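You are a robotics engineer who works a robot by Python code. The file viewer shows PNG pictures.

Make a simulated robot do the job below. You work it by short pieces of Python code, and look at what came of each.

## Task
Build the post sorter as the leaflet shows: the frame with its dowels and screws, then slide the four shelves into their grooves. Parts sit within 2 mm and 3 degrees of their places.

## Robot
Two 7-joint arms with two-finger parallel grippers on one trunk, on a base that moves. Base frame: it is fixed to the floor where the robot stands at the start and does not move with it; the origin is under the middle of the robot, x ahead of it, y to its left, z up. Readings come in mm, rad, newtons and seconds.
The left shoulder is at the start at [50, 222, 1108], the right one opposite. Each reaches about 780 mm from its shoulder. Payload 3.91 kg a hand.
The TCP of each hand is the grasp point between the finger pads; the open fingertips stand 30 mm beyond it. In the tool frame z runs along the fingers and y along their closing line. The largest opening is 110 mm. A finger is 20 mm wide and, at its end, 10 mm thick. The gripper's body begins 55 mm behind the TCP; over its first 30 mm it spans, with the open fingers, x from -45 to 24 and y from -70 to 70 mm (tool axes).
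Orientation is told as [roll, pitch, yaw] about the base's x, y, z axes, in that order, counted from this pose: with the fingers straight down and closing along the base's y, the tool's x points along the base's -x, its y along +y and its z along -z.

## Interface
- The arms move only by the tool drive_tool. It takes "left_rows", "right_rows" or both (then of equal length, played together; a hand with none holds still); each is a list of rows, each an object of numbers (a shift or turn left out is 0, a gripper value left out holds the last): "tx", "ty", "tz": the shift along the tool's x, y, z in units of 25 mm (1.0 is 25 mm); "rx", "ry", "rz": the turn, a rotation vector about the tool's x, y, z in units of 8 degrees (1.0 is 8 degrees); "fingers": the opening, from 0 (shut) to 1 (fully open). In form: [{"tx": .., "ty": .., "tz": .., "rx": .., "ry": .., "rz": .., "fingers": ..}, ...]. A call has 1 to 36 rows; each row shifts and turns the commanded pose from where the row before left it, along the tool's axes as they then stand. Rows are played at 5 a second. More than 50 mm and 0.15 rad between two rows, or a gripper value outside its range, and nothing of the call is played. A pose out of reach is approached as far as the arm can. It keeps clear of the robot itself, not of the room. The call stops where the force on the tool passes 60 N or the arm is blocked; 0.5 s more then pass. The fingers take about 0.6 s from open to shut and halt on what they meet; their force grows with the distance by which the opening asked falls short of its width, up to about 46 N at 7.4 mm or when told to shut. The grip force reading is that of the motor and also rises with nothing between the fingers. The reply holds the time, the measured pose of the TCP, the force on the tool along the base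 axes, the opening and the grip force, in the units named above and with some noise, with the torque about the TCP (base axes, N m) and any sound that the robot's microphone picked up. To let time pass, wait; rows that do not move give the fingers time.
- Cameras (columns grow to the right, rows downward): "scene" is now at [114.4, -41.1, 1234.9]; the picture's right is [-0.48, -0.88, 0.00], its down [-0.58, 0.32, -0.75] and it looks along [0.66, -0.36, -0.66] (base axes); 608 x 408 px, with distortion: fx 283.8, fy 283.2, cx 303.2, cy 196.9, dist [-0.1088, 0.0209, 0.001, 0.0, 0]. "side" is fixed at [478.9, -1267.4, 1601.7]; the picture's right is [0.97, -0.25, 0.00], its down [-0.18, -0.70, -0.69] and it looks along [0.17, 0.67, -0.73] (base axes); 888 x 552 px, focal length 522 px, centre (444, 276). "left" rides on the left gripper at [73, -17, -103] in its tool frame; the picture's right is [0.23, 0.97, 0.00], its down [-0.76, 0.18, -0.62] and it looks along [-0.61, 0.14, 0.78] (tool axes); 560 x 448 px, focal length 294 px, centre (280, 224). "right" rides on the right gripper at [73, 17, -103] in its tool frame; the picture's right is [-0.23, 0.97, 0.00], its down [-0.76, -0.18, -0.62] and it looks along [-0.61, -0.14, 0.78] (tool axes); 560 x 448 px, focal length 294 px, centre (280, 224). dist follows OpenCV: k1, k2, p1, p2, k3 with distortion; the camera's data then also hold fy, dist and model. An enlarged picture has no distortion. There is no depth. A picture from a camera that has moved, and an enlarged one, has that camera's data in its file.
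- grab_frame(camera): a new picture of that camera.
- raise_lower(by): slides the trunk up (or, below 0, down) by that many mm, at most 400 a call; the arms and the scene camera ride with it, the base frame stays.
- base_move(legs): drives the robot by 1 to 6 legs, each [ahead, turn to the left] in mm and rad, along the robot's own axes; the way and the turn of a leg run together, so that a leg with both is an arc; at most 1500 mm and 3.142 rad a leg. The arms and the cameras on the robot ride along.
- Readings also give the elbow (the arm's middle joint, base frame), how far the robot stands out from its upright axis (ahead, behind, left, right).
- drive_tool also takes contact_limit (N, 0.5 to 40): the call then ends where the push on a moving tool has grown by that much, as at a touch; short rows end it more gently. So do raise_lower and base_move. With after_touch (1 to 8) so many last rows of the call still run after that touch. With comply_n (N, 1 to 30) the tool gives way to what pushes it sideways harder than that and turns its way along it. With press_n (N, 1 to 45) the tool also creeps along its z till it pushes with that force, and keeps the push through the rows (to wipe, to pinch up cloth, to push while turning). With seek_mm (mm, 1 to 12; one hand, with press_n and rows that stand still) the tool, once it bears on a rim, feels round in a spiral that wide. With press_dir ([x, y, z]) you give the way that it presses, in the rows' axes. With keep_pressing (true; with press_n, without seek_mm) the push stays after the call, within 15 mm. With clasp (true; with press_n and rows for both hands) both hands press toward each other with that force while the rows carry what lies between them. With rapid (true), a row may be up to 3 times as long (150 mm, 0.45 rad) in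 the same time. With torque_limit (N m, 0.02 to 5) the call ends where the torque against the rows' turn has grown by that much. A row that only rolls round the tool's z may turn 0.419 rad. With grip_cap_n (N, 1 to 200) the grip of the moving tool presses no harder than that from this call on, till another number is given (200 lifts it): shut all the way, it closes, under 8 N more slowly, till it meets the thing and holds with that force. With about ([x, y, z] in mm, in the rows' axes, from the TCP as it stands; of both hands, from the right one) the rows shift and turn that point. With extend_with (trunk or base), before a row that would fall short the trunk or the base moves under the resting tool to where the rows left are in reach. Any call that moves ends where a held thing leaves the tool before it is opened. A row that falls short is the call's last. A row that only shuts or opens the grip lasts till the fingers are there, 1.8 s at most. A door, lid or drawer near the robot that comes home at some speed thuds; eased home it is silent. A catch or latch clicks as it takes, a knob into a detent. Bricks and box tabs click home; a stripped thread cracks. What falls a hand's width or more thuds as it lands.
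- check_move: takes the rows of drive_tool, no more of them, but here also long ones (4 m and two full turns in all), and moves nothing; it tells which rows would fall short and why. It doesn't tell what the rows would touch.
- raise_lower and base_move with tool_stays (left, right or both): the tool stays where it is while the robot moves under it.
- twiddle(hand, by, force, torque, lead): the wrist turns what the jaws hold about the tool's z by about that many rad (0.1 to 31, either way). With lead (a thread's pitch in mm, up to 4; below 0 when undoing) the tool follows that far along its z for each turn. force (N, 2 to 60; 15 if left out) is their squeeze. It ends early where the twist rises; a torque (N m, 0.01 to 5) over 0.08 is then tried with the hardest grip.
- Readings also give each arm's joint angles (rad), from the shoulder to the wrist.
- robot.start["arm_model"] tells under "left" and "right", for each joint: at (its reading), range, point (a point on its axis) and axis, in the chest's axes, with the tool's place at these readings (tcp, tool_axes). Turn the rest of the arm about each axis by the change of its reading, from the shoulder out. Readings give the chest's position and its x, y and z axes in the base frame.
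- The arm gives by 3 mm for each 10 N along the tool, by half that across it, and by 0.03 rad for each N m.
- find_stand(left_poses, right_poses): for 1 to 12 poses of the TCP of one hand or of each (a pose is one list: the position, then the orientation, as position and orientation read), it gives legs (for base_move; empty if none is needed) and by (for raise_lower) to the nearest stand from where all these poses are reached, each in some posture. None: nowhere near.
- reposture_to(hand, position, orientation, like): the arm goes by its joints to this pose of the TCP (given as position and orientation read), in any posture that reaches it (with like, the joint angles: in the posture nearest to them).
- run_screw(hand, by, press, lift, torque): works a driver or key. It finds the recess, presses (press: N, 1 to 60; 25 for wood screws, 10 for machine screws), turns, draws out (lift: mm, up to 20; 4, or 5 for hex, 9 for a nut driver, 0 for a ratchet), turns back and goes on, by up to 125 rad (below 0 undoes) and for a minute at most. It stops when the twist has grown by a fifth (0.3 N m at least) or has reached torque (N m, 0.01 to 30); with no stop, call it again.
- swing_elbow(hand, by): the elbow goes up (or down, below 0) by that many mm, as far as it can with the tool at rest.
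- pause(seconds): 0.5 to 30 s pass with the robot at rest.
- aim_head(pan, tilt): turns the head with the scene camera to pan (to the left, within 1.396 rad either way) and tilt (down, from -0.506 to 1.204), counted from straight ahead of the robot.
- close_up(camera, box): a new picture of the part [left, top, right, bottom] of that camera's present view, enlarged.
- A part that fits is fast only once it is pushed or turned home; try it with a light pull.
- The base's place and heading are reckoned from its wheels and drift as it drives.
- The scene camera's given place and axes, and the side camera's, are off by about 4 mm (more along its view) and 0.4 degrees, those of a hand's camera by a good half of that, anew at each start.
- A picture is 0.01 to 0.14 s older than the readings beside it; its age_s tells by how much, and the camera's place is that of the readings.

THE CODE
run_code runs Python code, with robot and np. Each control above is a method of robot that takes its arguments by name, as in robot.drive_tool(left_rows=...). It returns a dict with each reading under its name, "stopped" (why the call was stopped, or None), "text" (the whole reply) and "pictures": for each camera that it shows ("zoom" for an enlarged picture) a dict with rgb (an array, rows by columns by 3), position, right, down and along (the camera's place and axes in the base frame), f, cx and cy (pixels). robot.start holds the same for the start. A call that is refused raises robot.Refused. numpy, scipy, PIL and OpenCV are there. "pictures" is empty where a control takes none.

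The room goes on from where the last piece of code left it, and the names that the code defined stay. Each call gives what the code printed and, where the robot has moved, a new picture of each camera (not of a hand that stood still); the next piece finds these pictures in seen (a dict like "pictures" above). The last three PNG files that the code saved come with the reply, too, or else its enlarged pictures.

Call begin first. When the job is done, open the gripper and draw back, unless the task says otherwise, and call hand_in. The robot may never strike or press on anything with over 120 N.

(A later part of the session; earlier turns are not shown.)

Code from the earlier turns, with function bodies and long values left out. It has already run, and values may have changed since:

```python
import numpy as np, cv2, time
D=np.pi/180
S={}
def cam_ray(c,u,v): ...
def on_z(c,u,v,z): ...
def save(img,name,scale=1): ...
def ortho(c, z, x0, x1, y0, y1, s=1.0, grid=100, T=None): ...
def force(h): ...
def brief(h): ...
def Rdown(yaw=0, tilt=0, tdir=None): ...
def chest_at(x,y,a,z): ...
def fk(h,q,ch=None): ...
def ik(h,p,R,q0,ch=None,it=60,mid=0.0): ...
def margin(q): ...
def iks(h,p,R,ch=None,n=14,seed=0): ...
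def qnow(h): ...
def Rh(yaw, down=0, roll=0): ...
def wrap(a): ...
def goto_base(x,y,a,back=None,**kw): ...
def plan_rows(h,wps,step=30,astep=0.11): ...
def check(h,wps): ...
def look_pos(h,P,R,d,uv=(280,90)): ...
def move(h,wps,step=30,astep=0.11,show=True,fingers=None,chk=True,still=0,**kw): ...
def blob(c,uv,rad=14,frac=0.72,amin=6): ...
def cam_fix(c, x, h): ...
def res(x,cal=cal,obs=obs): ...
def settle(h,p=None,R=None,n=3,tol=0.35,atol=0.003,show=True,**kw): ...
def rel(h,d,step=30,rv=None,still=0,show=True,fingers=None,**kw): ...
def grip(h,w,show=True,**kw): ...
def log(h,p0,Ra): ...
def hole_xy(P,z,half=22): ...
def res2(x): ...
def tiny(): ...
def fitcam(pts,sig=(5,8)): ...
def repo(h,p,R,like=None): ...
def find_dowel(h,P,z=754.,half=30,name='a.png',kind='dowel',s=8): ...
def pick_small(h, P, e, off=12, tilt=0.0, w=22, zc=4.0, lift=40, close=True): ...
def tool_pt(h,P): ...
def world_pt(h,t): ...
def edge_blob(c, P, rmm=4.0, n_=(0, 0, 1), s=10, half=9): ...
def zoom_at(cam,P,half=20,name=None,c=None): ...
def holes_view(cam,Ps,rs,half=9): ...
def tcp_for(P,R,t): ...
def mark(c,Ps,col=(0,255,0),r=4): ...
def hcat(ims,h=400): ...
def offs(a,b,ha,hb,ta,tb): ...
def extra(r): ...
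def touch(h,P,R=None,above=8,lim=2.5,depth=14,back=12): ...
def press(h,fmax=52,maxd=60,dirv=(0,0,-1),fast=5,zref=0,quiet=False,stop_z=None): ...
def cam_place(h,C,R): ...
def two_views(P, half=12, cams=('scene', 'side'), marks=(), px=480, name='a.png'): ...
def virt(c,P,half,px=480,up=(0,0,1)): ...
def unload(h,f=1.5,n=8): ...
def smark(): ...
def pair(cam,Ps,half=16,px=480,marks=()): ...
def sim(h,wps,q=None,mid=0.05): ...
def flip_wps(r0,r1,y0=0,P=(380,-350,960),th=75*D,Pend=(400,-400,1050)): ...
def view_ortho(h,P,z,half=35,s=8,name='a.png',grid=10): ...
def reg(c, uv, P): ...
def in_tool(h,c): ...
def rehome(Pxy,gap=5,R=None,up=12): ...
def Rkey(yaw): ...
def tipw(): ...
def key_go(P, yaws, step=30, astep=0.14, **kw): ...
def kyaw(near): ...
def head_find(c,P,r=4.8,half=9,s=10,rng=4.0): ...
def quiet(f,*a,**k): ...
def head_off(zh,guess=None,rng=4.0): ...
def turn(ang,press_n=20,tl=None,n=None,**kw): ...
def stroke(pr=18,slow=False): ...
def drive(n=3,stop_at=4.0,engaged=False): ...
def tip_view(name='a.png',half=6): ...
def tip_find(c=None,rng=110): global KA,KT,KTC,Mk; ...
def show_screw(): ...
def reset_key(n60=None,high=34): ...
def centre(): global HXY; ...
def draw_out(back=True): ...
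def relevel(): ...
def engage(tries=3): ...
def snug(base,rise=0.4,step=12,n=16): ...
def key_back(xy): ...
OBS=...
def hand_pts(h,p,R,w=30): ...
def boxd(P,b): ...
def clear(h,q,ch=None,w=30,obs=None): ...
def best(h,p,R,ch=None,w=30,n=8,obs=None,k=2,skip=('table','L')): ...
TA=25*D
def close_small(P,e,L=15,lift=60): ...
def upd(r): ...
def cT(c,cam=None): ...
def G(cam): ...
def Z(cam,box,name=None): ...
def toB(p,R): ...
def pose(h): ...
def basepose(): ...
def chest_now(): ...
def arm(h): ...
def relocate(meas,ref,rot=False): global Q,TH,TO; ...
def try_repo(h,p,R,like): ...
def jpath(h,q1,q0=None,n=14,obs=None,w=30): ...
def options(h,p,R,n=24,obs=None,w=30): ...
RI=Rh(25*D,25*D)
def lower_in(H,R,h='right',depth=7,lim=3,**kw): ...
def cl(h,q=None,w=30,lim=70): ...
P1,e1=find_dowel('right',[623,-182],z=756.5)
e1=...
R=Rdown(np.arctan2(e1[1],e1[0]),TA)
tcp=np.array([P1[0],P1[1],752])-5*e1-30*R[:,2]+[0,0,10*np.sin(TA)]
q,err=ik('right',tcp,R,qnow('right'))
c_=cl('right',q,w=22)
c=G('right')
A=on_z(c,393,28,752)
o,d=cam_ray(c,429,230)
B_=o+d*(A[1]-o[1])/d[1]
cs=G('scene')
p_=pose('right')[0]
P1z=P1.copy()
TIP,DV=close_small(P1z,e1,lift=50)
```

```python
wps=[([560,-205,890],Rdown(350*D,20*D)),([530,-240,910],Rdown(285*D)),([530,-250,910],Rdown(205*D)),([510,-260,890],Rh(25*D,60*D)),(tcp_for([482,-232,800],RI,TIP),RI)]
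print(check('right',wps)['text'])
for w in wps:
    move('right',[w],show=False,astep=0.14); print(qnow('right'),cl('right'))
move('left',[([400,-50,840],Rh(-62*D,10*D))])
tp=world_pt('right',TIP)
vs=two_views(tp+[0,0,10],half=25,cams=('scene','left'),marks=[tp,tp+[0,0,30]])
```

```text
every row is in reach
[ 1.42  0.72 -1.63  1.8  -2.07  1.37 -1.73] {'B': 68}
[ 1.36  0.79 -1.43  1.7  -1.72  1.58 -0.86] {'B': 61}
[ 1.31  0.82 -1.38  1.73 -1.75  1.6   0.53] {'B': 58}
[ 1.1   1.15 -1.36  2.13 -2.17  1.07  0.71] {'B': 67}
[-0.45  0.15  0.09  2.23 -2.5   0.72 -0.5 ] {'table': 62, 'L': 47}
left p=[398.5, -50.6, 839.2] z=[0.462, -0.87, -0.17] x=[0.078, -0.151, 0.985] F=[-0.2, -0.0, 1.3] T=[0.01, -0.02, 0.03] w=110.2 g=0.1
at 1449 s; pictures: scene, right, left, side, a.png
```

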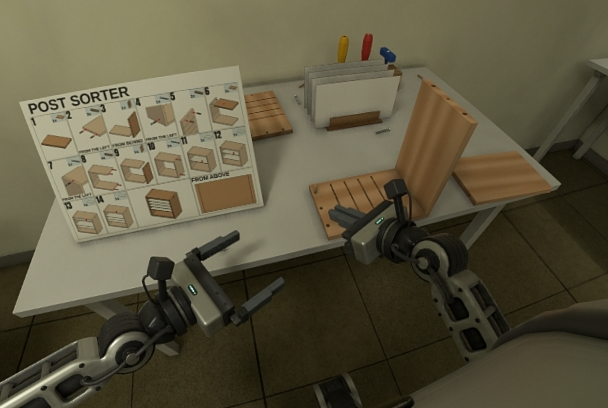

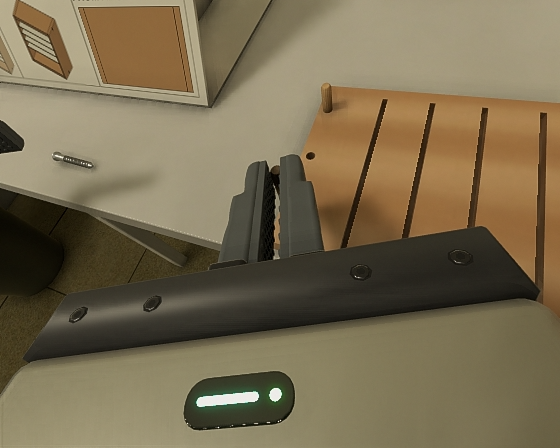

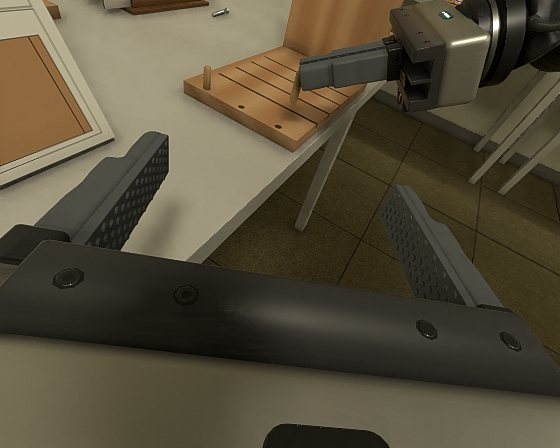

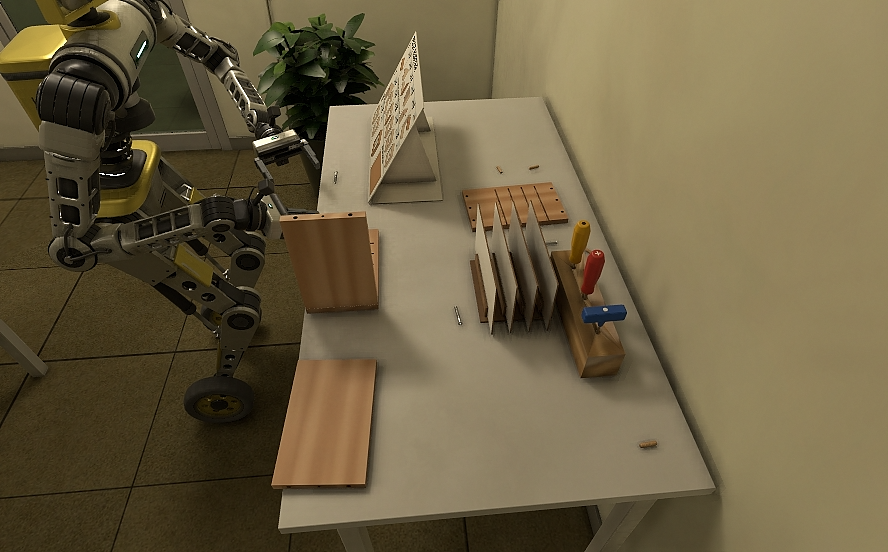

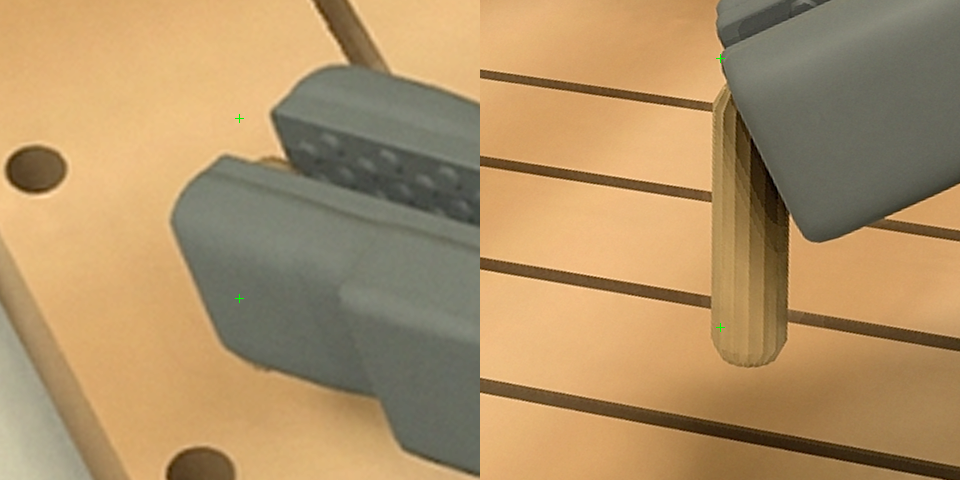

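```python
TIP=TIP+3.5*DV
p=look_pos('right',[482,-232,765],RI,200,uv=(290,125)); p[2]=max(p[2],818)
move('right',[(p,RI)])
oR2,im=holes_view('right',[[482,-231,764.7],[529,-230,764.7]],[4,3.5]); Hh=oR2[0][2]; save(im,'b.png')
settle('right',tcp_for(Hh+[0,0,14],RI,TIP),RI,n=2,tol=1,atol=0.006)
settle('right',tcp_for(Hh+[0,0,5],RI,TIP),RI,n=2,tol=0.7,atol=0.006)
print(world_pt('right',TIP)-Hh,force('right'))
vs=two_views(Hh+[0,0,10],half=22,cams=('scene','left'))
```

```text
right p=[405.9, -257.0, 817.9] z=[0.823, 0.382, -0.419] x=[0.382, 0.174, 0.908] F=[0.4, 0.2, -0.2] T=[-0.02, -0.03, 0.0] w=5.7 g=45.9
   right [ 489.1 -228.1  764.7] 3.8 0.034
   right [ 535.8 -228.7  764.7] 3.5 0.036
settled 1 err [ 1.66  0.76 -0.66] 0.008
settled 1 err [0.17 0.63 0.14] 0.0025
[-0.23 -0.62  4.82] [ 0.01 -0.71  0.9 ]
at 1452 s; pictures: scene, right, side, b.png, a.png
```

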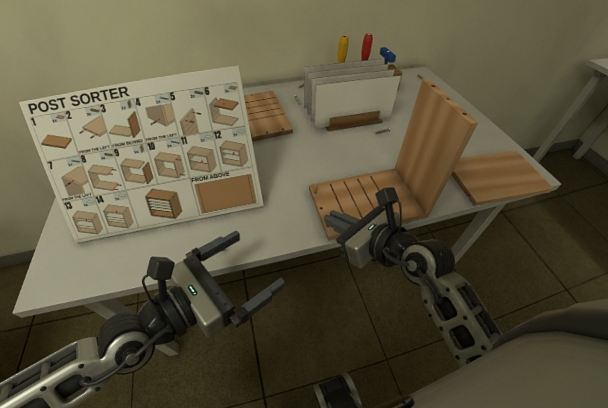

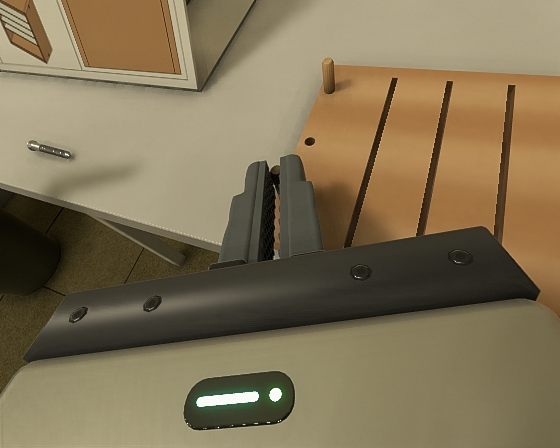

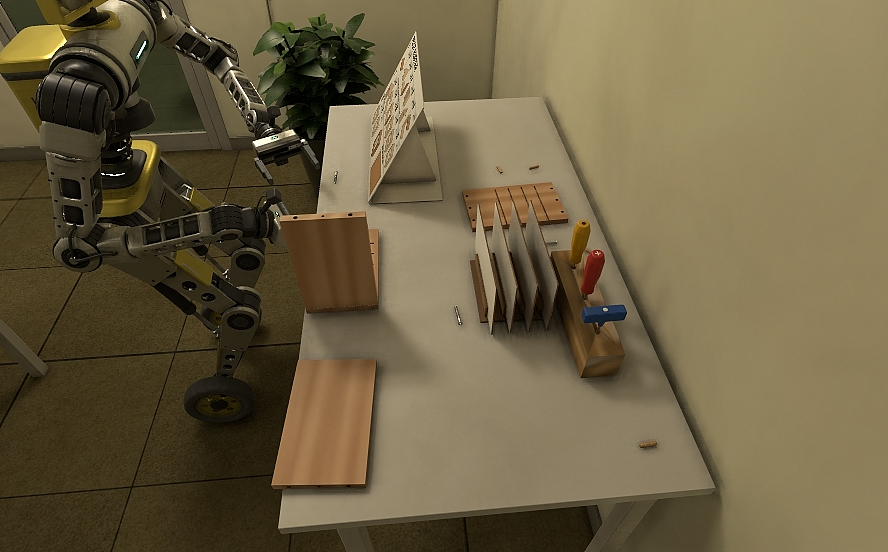

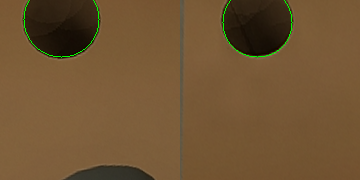

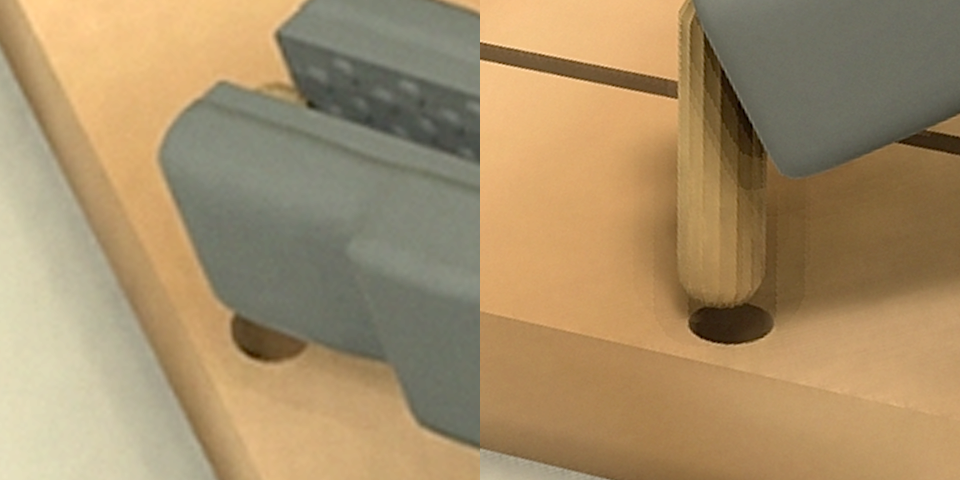

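```python
Hh=Hh+[-1.3,0.4,0]
lower_in(Hh,RI)
if world_pt('right',TIP)[2]-Hh[2]<-1.5:
    press('right',10,maxd=6,fast=2,zref=pose('right')[0][2]-world_pt('right',TIP)[2]+Hh[2])
print(np.round(world_pt('right',TIP)-Hh,2))
vs=two_views(Hh+[0,0,10],half=22,cams=('scene','left'))
```

```text
hover [-0.04  0.94  1.12] [ 0.1  0.1 -0.5]
STOP stopped in row 6 (right hand): the force on the tool changed by as much as was asked; the commanded pose now lies on the row's line, as far along as the tool got
in [ 1.42 -1.1  -0.47] [-0.2 -0.6  0.4]
[ 1.42 -1.1  -0.47]
at 1455 s; pictures: scene, right, side, a.png
```

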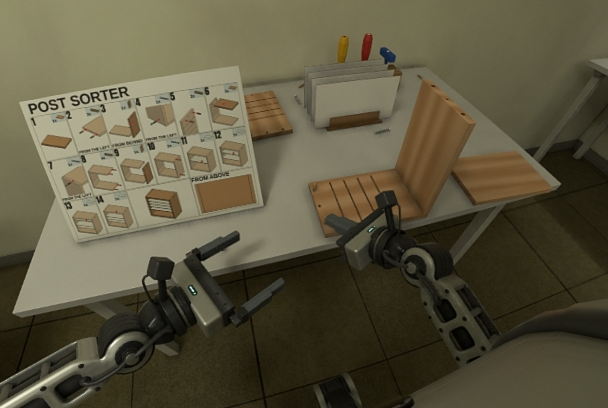

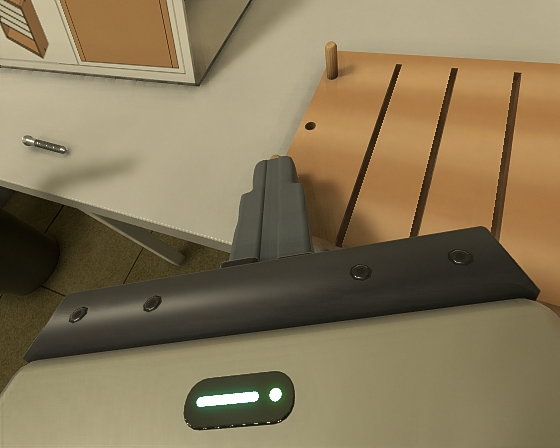

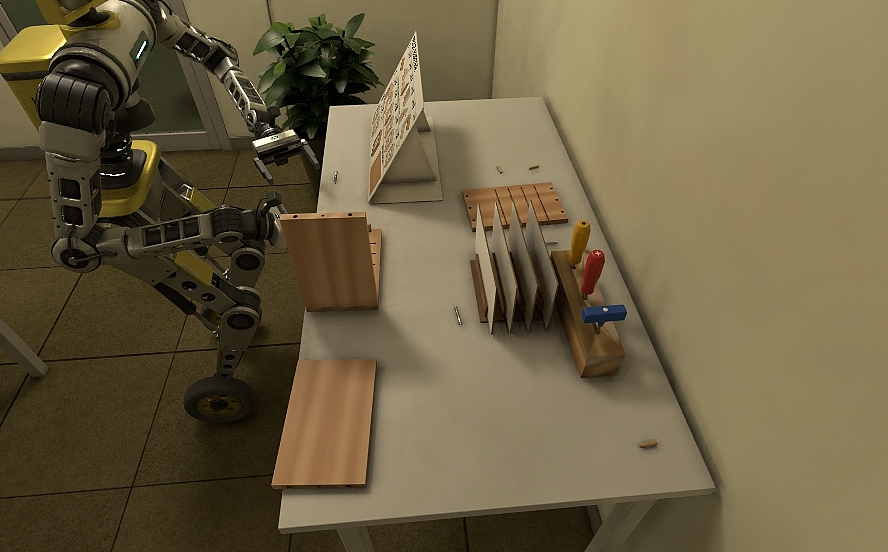

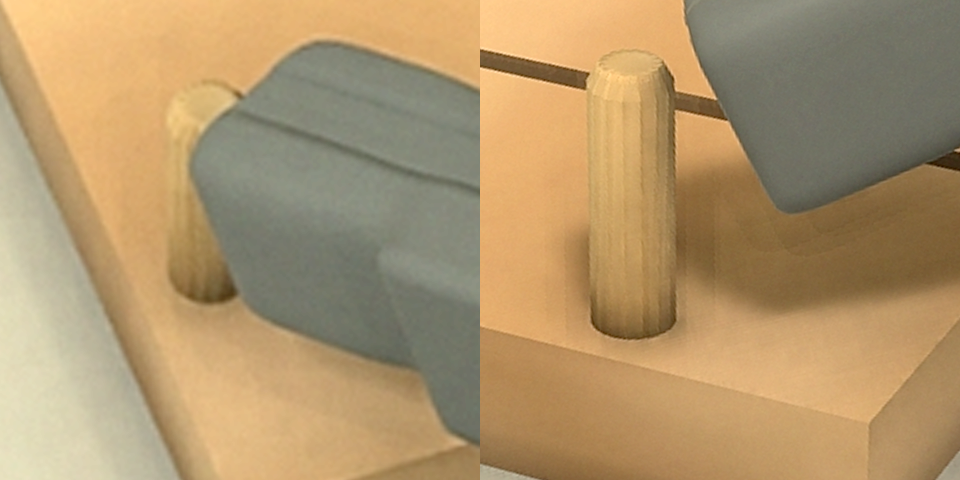

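```python
rel('right',[-12,-6,40],step=10)
RP=Rdown(285*D)
wps=[([500,-260,890],Rh(25*D,60*D)),([530,-250,900],Rdown(205*D)),([535,-235,880],RP)]
for w in wps:
    move('right',[w],show=False,astep=0.14); print(qnow('right'),cl('right'))
c=zoom_at('right',[540,-225,775],70,name='a.png'); cs=zoom_at('scene',[540,-225,775],70,name='b.png'); cl_=zoom_at('left',[540,-225,775],70,name='c.png')
```

```text
right p=[449.4, -245.9, 839.6] z=[0.825, 0.378, -0.42] x=[0.382, 0.176, 0.907] F=[0.3, -1.0, -0.7] T=[0.02, 0.0, 0.0] w=0.2 g=35.6
[ 0.21  0.32 -0.05  2.17 -2.67  1.8  -0.05] {}
[ 0.79  0.56 -0.62  1.71 -2.21  2.02  0.32] {'B': 47}
[ 1.05  0.7  -1.09  1.66 -1.95  1.72 -0.93] {'B': 33}
at 1462 s; pictures: scene, right, side, a.png, b.png, c.png
```

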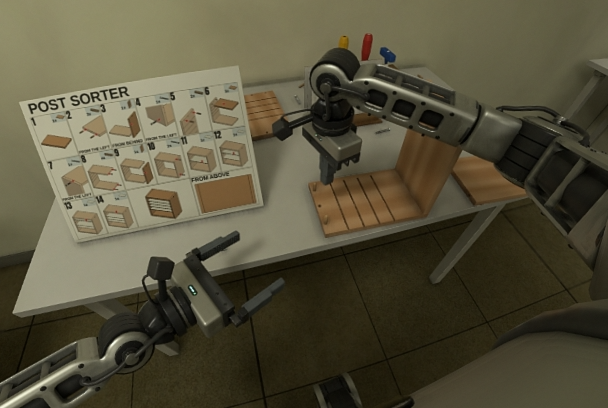

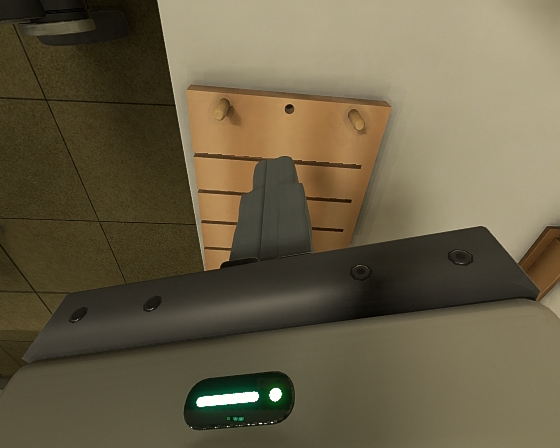

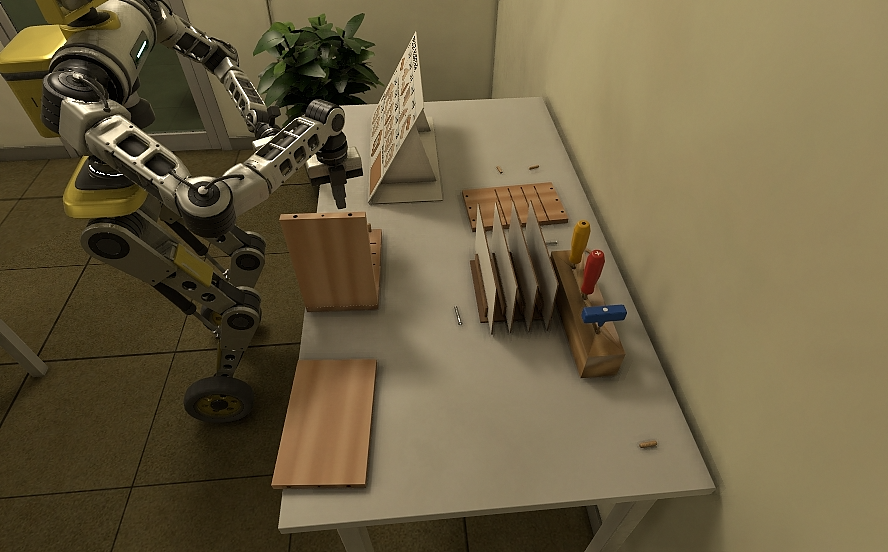

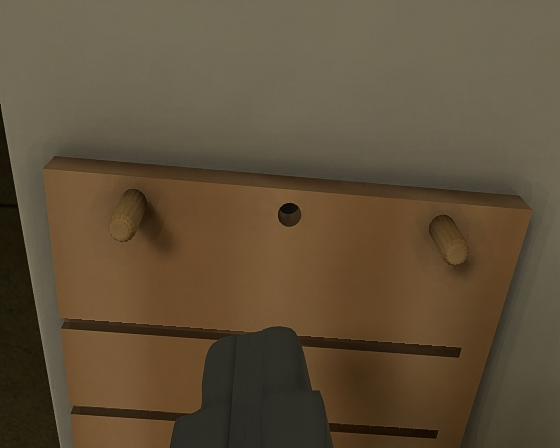

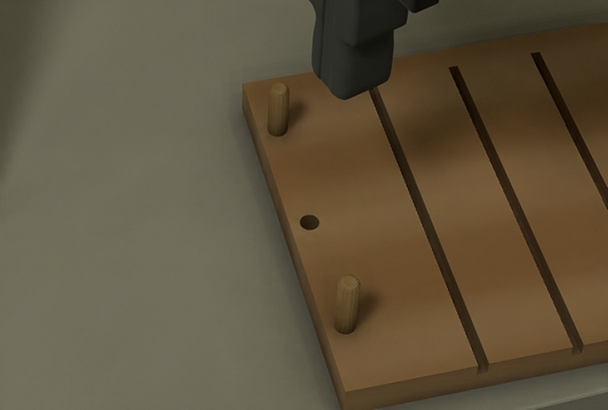

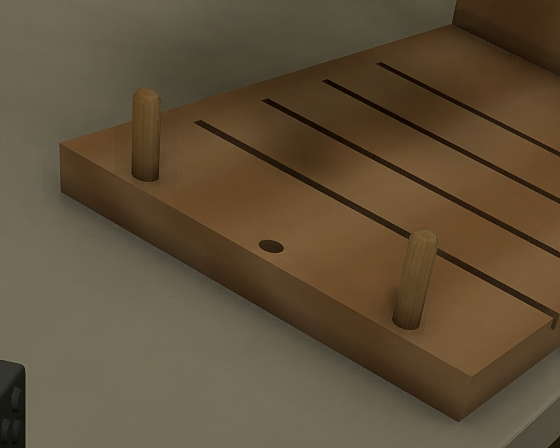

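```python
Dn=on_z(c,122,230,791); Df=on_z(c,455,254,789.5); Mh=on_z(c,289,215,764.7); print(Dn,Df,Mh)
r=upd(robot.swing_elbow(hand='right',by=60)); arm('right')
def press_dowel(Dp,R,ztop,fmax,zface,h='right'):
    move(h,[([Dp[0],Dp[1],ztop+30+14],R)],show=False,step=20)
    settle(h,[Dp[0],Dp[1],ztop+30+5],R,n=2,tol=1.0,atol=0.01,show=False); print(cl(h,w=0))
    r=rel(h,[0,0,-10],step=1.2,contact_limit=3,show=False)
    press(h,fmax,maxd=40,fast=3,zref=30+zface)
    unload(h); rel(h,[0,0,22],step=8,show=False)
press_dowel(Dn,RP,792,34,764.7)
press_dowel(Df,RP,790,34,764.7)
cl_=zoom_at('left',[540,-225,775],70,name='c.png')
```

```text
[ 496.85 -222.78  791.  ] [ 588.97 -226.79  789.5 ] [ 543.07 -225.54  764.7 ]
right q [ 1.35  0.77 -1.51  1.66 -1.74  1.49 -0.86] elbow [ 358. -462. 1098.]
{'table': 46, 'B': 40, 'L': 31}
STOP stopped in row 8 (right hand): the force on the tool changed by as much as was asked; the commanded pose now lies on the row's line, as far along as the tool got
press [(25.5, 4.5), (23.6, 7.5), (23.2, 13.5), (21.4, 16.6), (20.4, 18.8), (20.3, 24.8), (19.6, 27.6), (19.6, 31.5), (19.6, 34.4)] F [-0.4  0.9 34.4]
{'table': 43, 'B': 38, 'L': 28, 'leaf': 45}
STOP stopped in row 8 (right hand): the force on the tool changed by as much as was asked; the commanded pose now lies on the row's line, as far along as the tool got
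press [(23.6, 6.8), (23.4, 10.5), (22.5, 14.3), (20.3, 20.2), (19.3, 23.3), (19.2, 26.4), (19.2, 33.1)] F [-5.9 -4.3 33.1]
at 1497 s; pictures: scene, right, side, c.png
```

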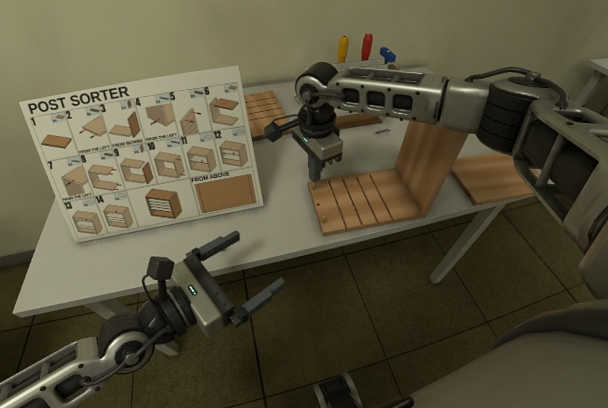

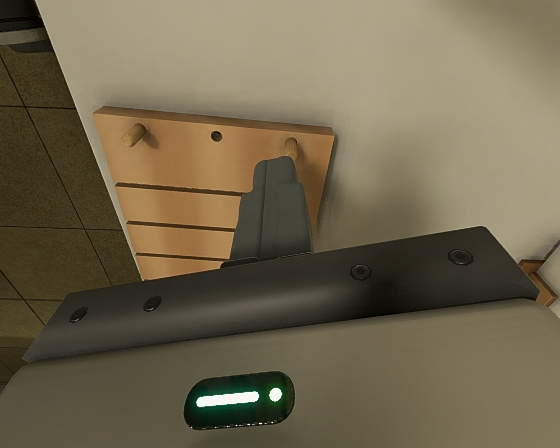

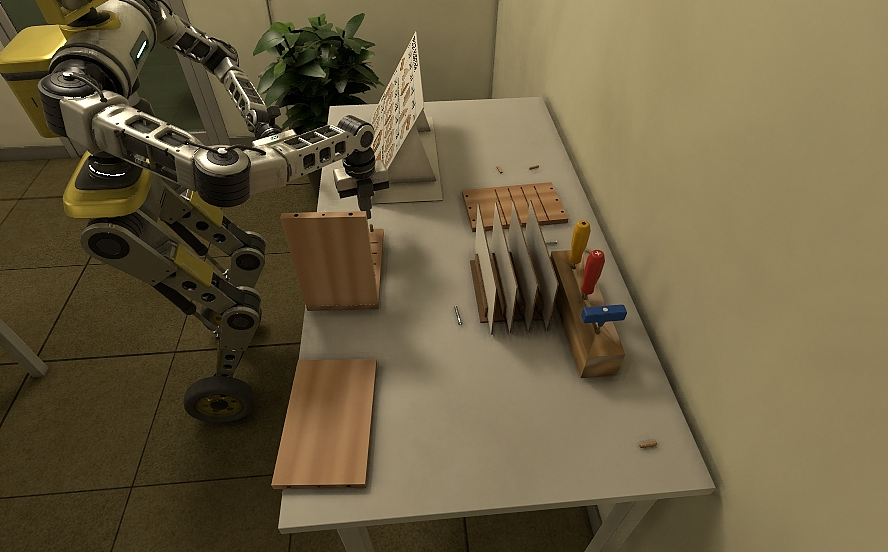

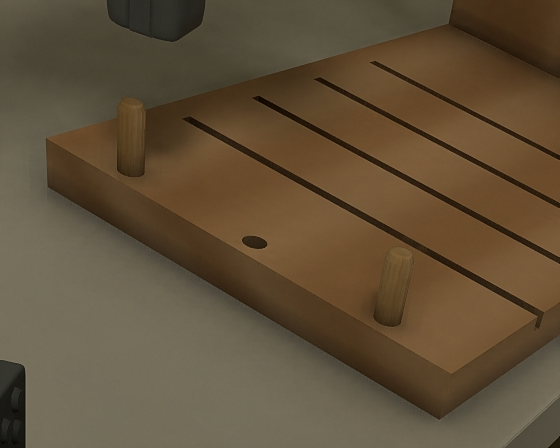

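```python
OBS['B']=([462,-462,750],[615,-440,1004]); OBS['L']=([462,-462,750],[622,-212,765])
for b in ((60,-480,0,1140),(30,-480,0,1040),(40,-400,-20*D,1080),(20,-600,0,1080)):
    ch=chest_at(*b); print(b)
    print(' push',best('right',np.array([620,-715,785]),Rdown(180*D),ch,k=1),best('right',np.array([620,-715,785]),Rdown(0,-15*D),ch,k=1))
    for ro in (-90,90):
        print(' grip',ro,best('right',np.array([415,-718,757.5]),Rh(0,0,ro*D),ch,k=2))
```

```text
(60, -480, 0, 1140)
 push [([1.27, 0.5, -1.6, 0.97, -1.7, 1.28, 0.49], 0.72, {'table': 5})] [([1.27, 0.17, -1.56, 0.3, 1.56, -1.54, 0.13], 0.27, {'table': 3})]
 grip -90 [([-0.07, 0.85, -1.09, 1.78, 1.61, 1.14, 0.65], 0.73, {'table': 4}), ([-0.51, 0.44, -0.34, 1.78, -2.09, -0.6, -2.33], 0.64, {'table': 4})]
 grip 90 [([-0.0, 0.87, -1.18, 1.78, -1.49, -1.19, 0.65], 0.73, {'table': 4}), ([-0.58, 0.09, -0.03, 1.78, 0.2, 0.38, -1.7], 0.5, {'table': 4})]
(30, -480, 0, 1040)
 push [([1.5, 0.47, -1.68, 0.91, -1.53, 1.42, 0.44], 0.59, {'table': 5})] []
 grip -90 [([0.75, 1.07, -1.89, 2.13, -1.09, -1.46, -2.6], 0.38, {'table': 4}), ([-0.57, 0.05, 0.03, 2.13, -2.27, -0.01, -2.38], 0.38, {'table': 4})]
 grip 90 [([-0.57, 0.04, 0.04, 2.13, -1.19, 0.01, -0.33], 0.38, {'table': 4}), ([-0.19, 0.93, -0.77, 2.13, -1.3, -0.97, 0.33], 0.38, {'table': 4})]
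(40, -400, -0.3490658503988659, 1080)
 push [] []
 grip -90 [([0.03, 0.73, -0.75, 1.79, 1.54, 0.46, 0.63], 0.72, {'table': 4}), ([0.36, 0.88, -1.23, 1.79, 1.74, 0.74, 0.66], 0.72, {'table': 4})]
 grip 90 [([0.45, 0.9, -1.35, 1.79, -1.37, -0.8, 0.68], 0.72, {'table': 4}), ([0.08, 0.76, -0.83, 1.79, -1.56, -0.51, 0.63], 0.72, {'table': 4})]
(20, -600, 0, 1080)
 push [([1.4, 0.11, -1.63, 0.62, -1.6, 1.39, 0.51], 0.52, {'table': 5})] []
 grip -90 [([-0.19, 0.41, -0.78, 1.9, 1.63, 0.84, 0.12], 0.61, {'table': 4}), ([0.8, 0.58, -2.0, 1.9, -0.94, -1.7, -2.7], 0.3, {'table': 4})]
 grip 90 [([-0.06, 0.5, -0.94, 1.9, -1.42, -0.99, 0.14], 0.61, {'table': 4}), ([-0.51, -0.21, -0.2, 1.9, 0.43, 0.18, -2.27], 0.19, {'table': 4})]
at 1497 s; pictures: none, as the robot has not moved
```

```python
wps=[([540,-235,900],RP),([510,-250,920],Rdown(205*D)),([470,-260,930],Rh(10*D,50*D))]
for w in wps:
    move('right',[w],show=False,astep=0.14); print(qnow('right'),cl('right'))
move('left',[([380,100,900],Rh(-20*D,15*D))],show=False); arm('left'); print(S['stands out'])
def shuffle(x,y,a=0.,xb=-90):
    x0,y0,a0=basepose()
    r=upd(robot.base_move(legs=[[float(-(x0-xb)/np.cos(a0)),0]])); print(r['stopped'],np.round(basepose(),2))
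    if r['stopped']: return
    yb=y-(x-xb)*np.tan(a); r=goto_base(xb,yb,a,back=False)
    if r['stopped']: return
    x0,y0,a0=basepose()
    if abs(a0-a)>0.02: r=upd(robot.base_move(legs=[[0,float(a-a0)]]))
    x0,y0,a0=basepose(); r=upd(robot.base_move(legs=[[float((x-x0)/np.cos(a0)),0]])); print(r['stopped'],np.round(basepose(),2))
shuffle(60,-480)
r=upd(robot.aim_head(pan=-0.2,tilt=0.85))
print(brief('right'),cl('right'),cl('left'))
```

```text
[ 1.36  0.77 -1.47  1.66 -1.73  1.54 -0.87] {'B': 57}
[ 1.34  0.87 -1.4   1.81 -1.71  1.6   0.58] {'B': 66}
[ 1.1   1.23 -1.39  2.44 -2.53  1.23  1.24] {}
left q [-0.63  0.19 -0.08  2.47 -2.62  0.55 -0.42] elbow [-78. 199. 896.]
[428.0, 293.0, 329.0, 555.0]
None [-91.61 -78.6    0.08]
legs [[0.0, -1.646], [401.404, 0.0], [0.0, 1.567]]
stopped None base [ -89.7  -489.65   -0.01]
None [  58.75 -494.29   -0.01]
right p=[457.4, -720.6, 928.2] z=[0.64, 0.054, -0.766] x=[0.763, 0.067, 0.643] F=[-0.5, 0.8, -0.9] T=[0.05, 0.02, 0.04] w=0.2 g=35.3 {} {'B': 69}
at 1519 s; pictures: scene, right, left, side
```

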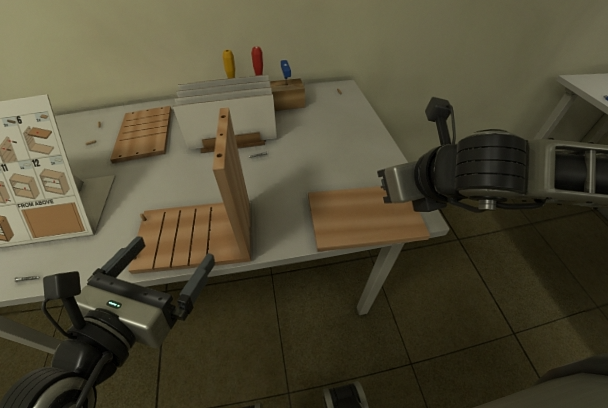

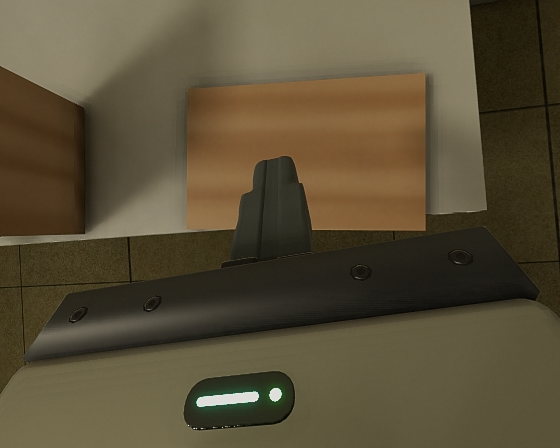

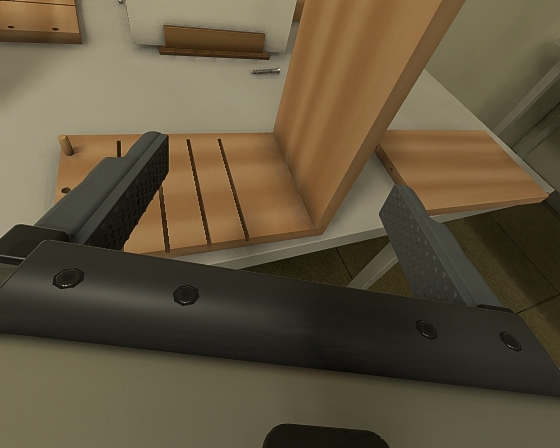

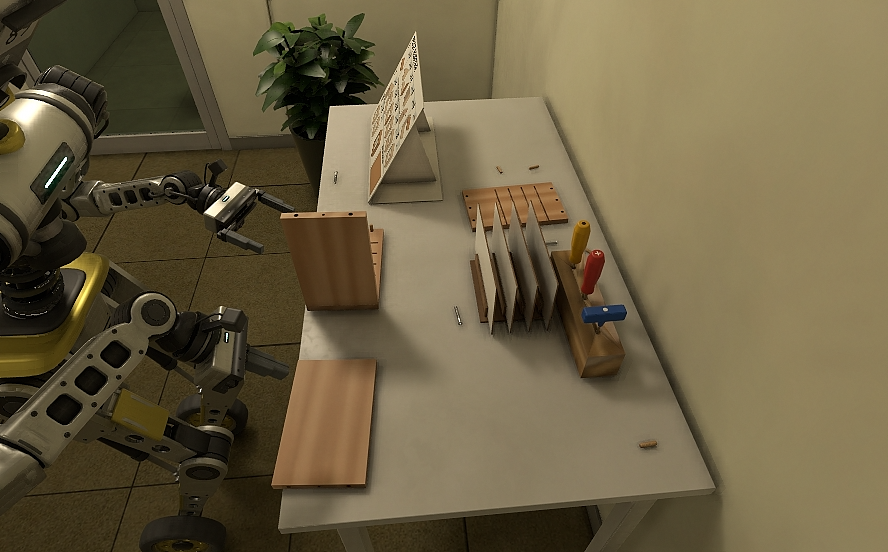

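```python
c=G('right')
Tc=[on_z(c,u,v,765) for u,v in ((189,88),(426,73),(426,230),(187,229))]; print(np.round(Tc,1))
print('table corner',on_z(c,487,210,750),'edge',on_z(c,2,246,750),on_z(c,180,232,750))
cs=G('scene'); im=ortho(cs,750,400,1150,-920,50,1.0,50); save(im,'a.png')
save(ortho(c,765,400,640,-900,-560,3,20),'b.png')
```

```text
[[ 607.5 -613.5  765. ]
 [ 584.  -847.1  765. ]
 [ 437.9 -833.   765. ]
 [ 460.  -598.4  765. ]]
table corner [ 451.37 -894.06  750.  ] edge [ 461.43 -351.19  750.  ] [ 458.01 -582.63  750.  ]
at 1519 s; pictures: a.png, b.png
```

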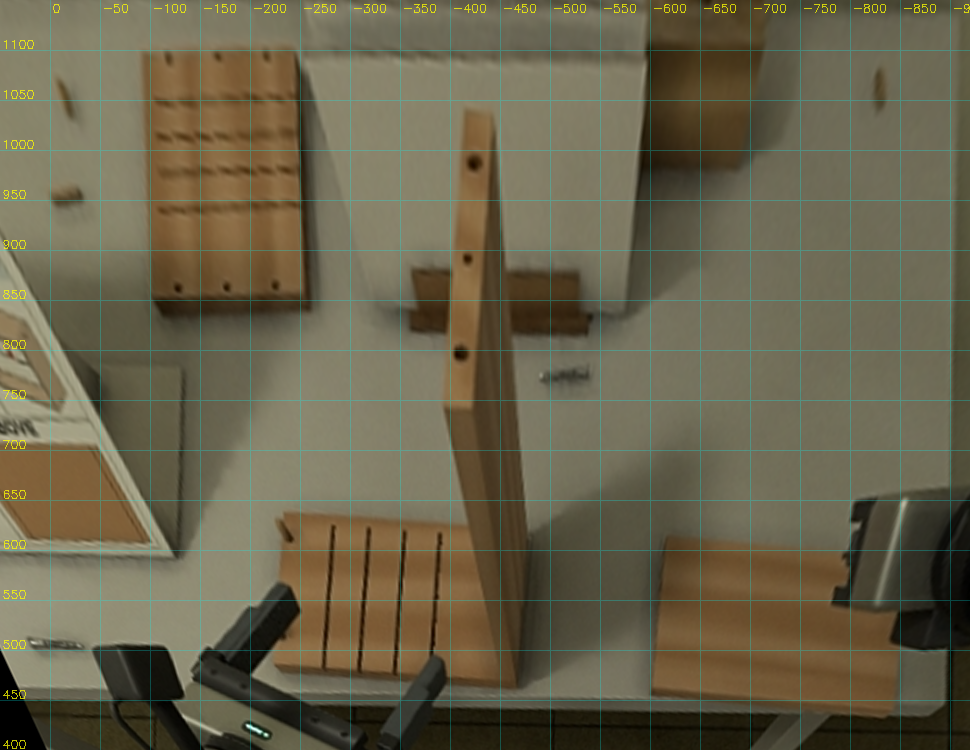

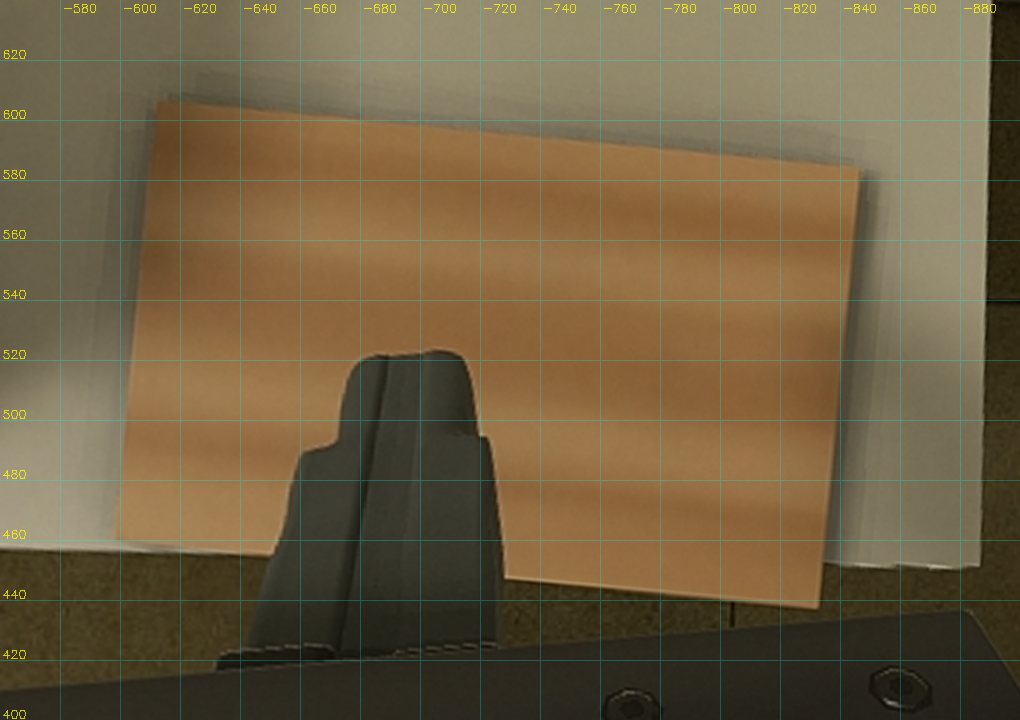

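```python
relocate([[451.4,-894.1],[461.4,-351.2]],[[449,-886],[449,-343.1]],rot=True)
c=G('right'); Tc=np.array([on_z(c,u,v,765) for u,v in ((189,88),(426,73),(426,230),(187,229))]); print(np.round(Tc,1))
yT=Tc[:,1].mean(); xf=Tc[:2,0].mean()
RQ=Rdown(180*D)
wps=[([560,yT,880],Rh(0,75*D)),([xf+26,yT-3,830],RQ),([xf+26,yT-3,790],RQ)]
print(check('right',wps+[([555,yT,786],RQ)])['text'])
move('right',wps,fingers=1.0); arm('right')
settle('right',[xf+24,yT-3,786],RQ,n=2,tol=1,atol=0.01)
```

```text
angle 1.06
shift [-7.4  8.1] TO [-11.9  -7.2   0. ] base [  48.96 -493.55    0.01]
[[ 599.9 -602.6  765. ]
 [ 580.7 -836.6  765. ]
 [ 434.4 -825.2  765. ]
 [ 452.1 -590.2  765. ]]
every row is in reach
right p=[616.4, -716.6, 788.6] z=[-0.002, 0.001, -1.0] x=[1.0, 0.003, -0.002] F=[-0.1, 0.7, 0.0] T=[0.03, 0.01, 0.0] w=110.1 g=0.0
right q [ 1.18  0.46 -1.39  0.93 -1.85  1.37  0.47] elbow [ 358. -827. 1045.]
settled 1 err [-0.86  1.63 -0.3 ] 0.0075
at 1522 s; pictures: scene, right, side
```

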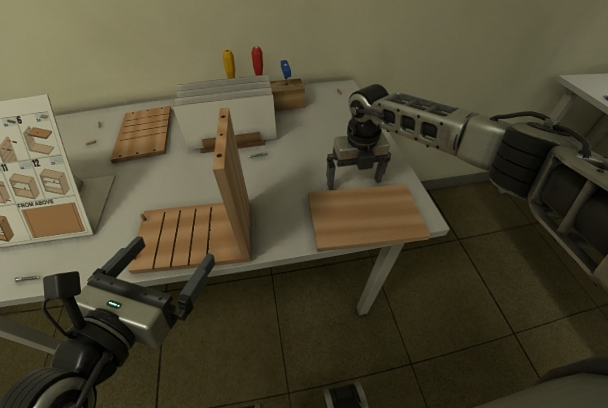

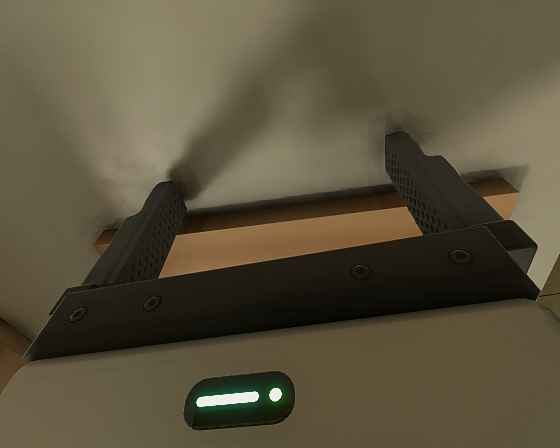

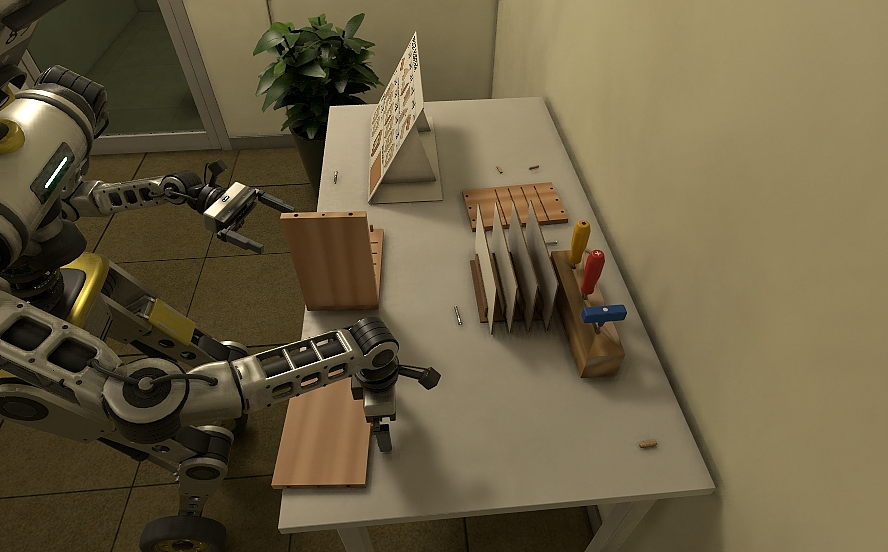

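```python
p=pose('right')[0]
rel('right',[555-p[0],0,0],step=4,contact_limit=10,still=1)
rel('right',[10,0,0],step=5,show=False); rel('right',[0,0,70],step=20,show=False)
Rl=Rh(0,50*D)
move('right',[([500,yT,900],Rh(0,70*D)),([400,yT,900],Rl)]); arm('right')
c=G('right'); save(ortho(c,765,360,600,-900,-560,3,20),'b.png')
for ro in (90,-90):
    wps=[([350,yT,830],Rh(0,20*D,ro*D/2)),([340,yT,757.5],Rh(0,0,ro*D)),([415,yT,757.5],Rh(0,0,ro*D)),([415,yT,900],Rh(0,0,ro*D)),([415,yT,950],Rh(0,0,0))]
    print(ro,check('right',wps)['text']); q=sim('right',wps)
```

```text
right p=[553.7, -716.6, 786.4] z=[0.005, -0.0, -1.0] x=[1.0, -0.006, 0.005] F=[1.0, 0.1, 0.6] T=[0.01, -0.03, -0.02] w=110.1 g=0.2
CHECK: right hand would fall short: row 2 (row 2: joint 4 at its end (1 is at the shoulder); short by 14.0 mm and 0.052 rad; the last pose is in reach with the trunk moved by 50.0 mm; with extend_with the robot looks for a place from which the rows are in reach)
Traceback (most recent call last):
  File "code153", line 5, in <module>
    move('right',[([500,yT,900],Rh(0,70*D)),([400,yT,900],Rl)]); arm('right')
    ~~~~^^^^^^^^^^^^^^^^^^^^^^^^^^^^^^^^^^^^^^^^^^^^^^^^^^^^^^^
  File "code17", line 20, in move
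    if chk!='warn': raise RuntimeError('not reachable')
                    ^^^^^^^^^^^^^^^^^^^^^^^^^^^^^^^^^^^
RuntimeError: not reachable
at 1528 s; pictures: scene, right, side
```

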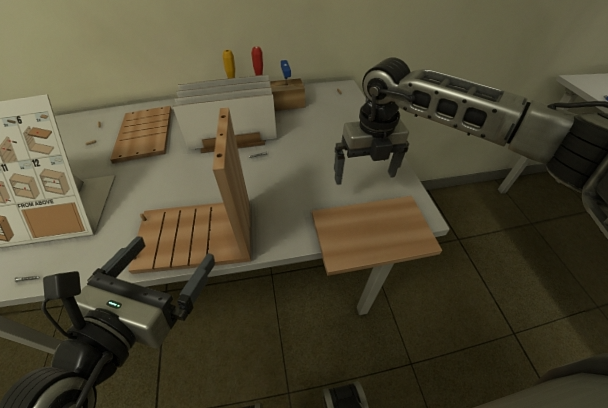

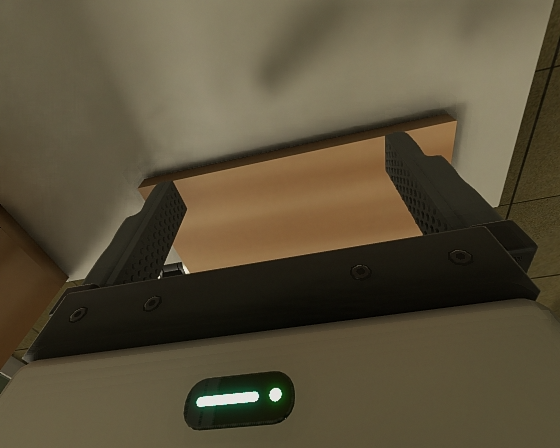

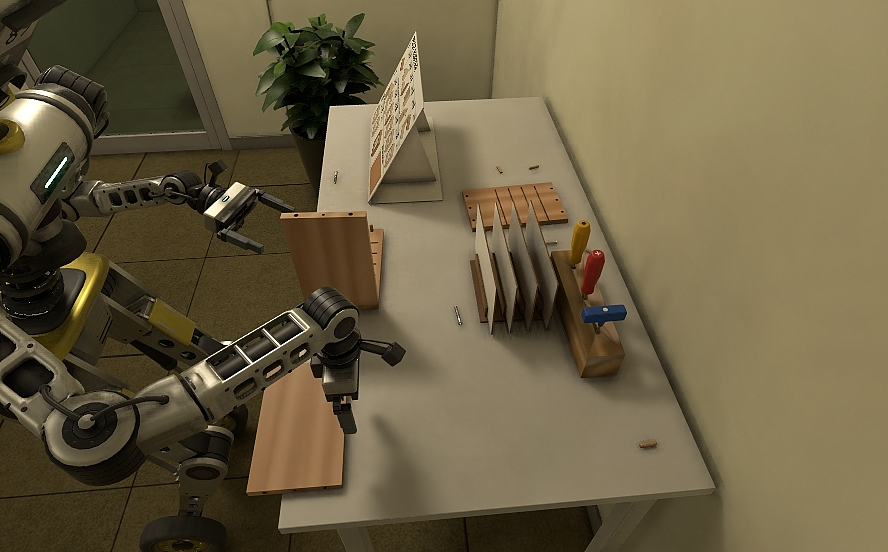

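```python
move('right',[([520,yT,900],Rh(0,60*D))])
r=upd(robot.base_move(legs=[[-70,0]])); print(np.round(basepose(),2))
move('right',[([420,yT,880],Rh(0,45*D))]); arm('right')
c=G('right'); save(ortho(c,765,360,600,-900,-560,3,20),'b.png')
for ro in (90,-90):
    wps=[([340,yT,830],Rh(0,20*D,ro*D/2)),([340,yT,757.5],Rh(0,0,ro*D)),([415,yT,757.5],Rh(0,0,ro*D)),([415,yT,900],Rh(0,0,ro*D)),([415,yT,950],Rh(0,0,0))]
    print(ro,check('right',wps)['text']); q=sim('right',wps)
```

```text
right p=[522.5, -714.8, 899.7] z=[0.503, 0.004, -0.864] x=[0.864, -0.001, 0.503] F=[0.1, 0.3, 0.2] T=[0.01, 0.0, -0.04] w=110.1 g=0.0
[ -19.78 -491.08    0.01]
right p=[420.6, -712.5, 879.7] z=[0.707, 0.001, -0.707] x=[0.707, 0.004, 0.707] F=[-0.3, 0.2, -0.4] T=[0.03, -0.01, 0.0] w=110.1 g=0.1
right q [ 0.97  1.09 -1.44  2.25 -2.81  1.2   1.38] elbow [ 163. -966. 1060.]
90 right hand would fall short: row 1, 2, 3, 4, 5, 6, 7, 8, 9, 10 (row 1: joint 5 at its end (1 is at the shoulder); short by 42.0 mm and 0.384 rad; another posture of the arm reaches the last pose; with extend_with the robot looks for a place from which the rows are in reach)
[ 340. -714.  830.] [-0.6  -0.3   0.16  2.27 -2.66  0.5   0.11] 0.0 elbow [-115. -630.  900.]
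[ 340. -714.  758.] [-0.47  0.43 -0.41  1.75 -2.04 -0.64  0.76] 0.0 elbow [ -76. -831.  893.]
[ 415. -714.  758.] [-0.25  0.38 -0.41  1.61 -1.95 -0.54  0.71] 0.0 elbow [ -19. -818.  871.]
[ 415. -714.  900.] [-0.32  0.43 -0.27  2.15 -1.01 -0.47 -0.29] 0.0 elbow [ -36. -835.  882.]
[ 415. -714.  950.] [-0.02  0.89 -0.65  2.3  -0.88 -0.94 -1.64] 0.0 elbow [  45. -939.  951.]
-90 right hand would fall short: row 1, 2, 3, 4, 5, 6, 7, 8, 9, 10 (row 1: joint 5 at its end (1 is at the shoulder); short by 42.0 mm and 0.384 rad; another posture of the arm reaches the last pose; with extend_with the robot looks for a place from which the rows are in reach)
[ 340. -714.  830.] [ 1.65  0.18 -2.57  2.38 -2.86  1.85  2.18] 206.6 elbow [ 326. -754. 1155.]
[ 340. -714.  758.] [ 1.25  0.   -2.57  1.91 -2.86  2.01  1.56] 295.8 elbow [ 308. -703. 1038.]
[ 415. -714.  758.] [ 1.32  0.08 -2.57  1.74 -2.86  1.89  1.48] 252.9 elbow [ 314. -727. 1056.]
[ 415. -714.  900.] [ 1.81  0.07 -2.57  2.28 -2.86  1.96  1.5 ] 246.3 elbow [ 323. -724. 1202.]
[ 415. -714.  950.] [ 1.98  0.13 -2.57  2.41 -2.86  1.92  3.  ] 214.1 elbow [ 309. -740. 1250.]
at 1532 s; pictures: scene, right, left, side, b.png
```

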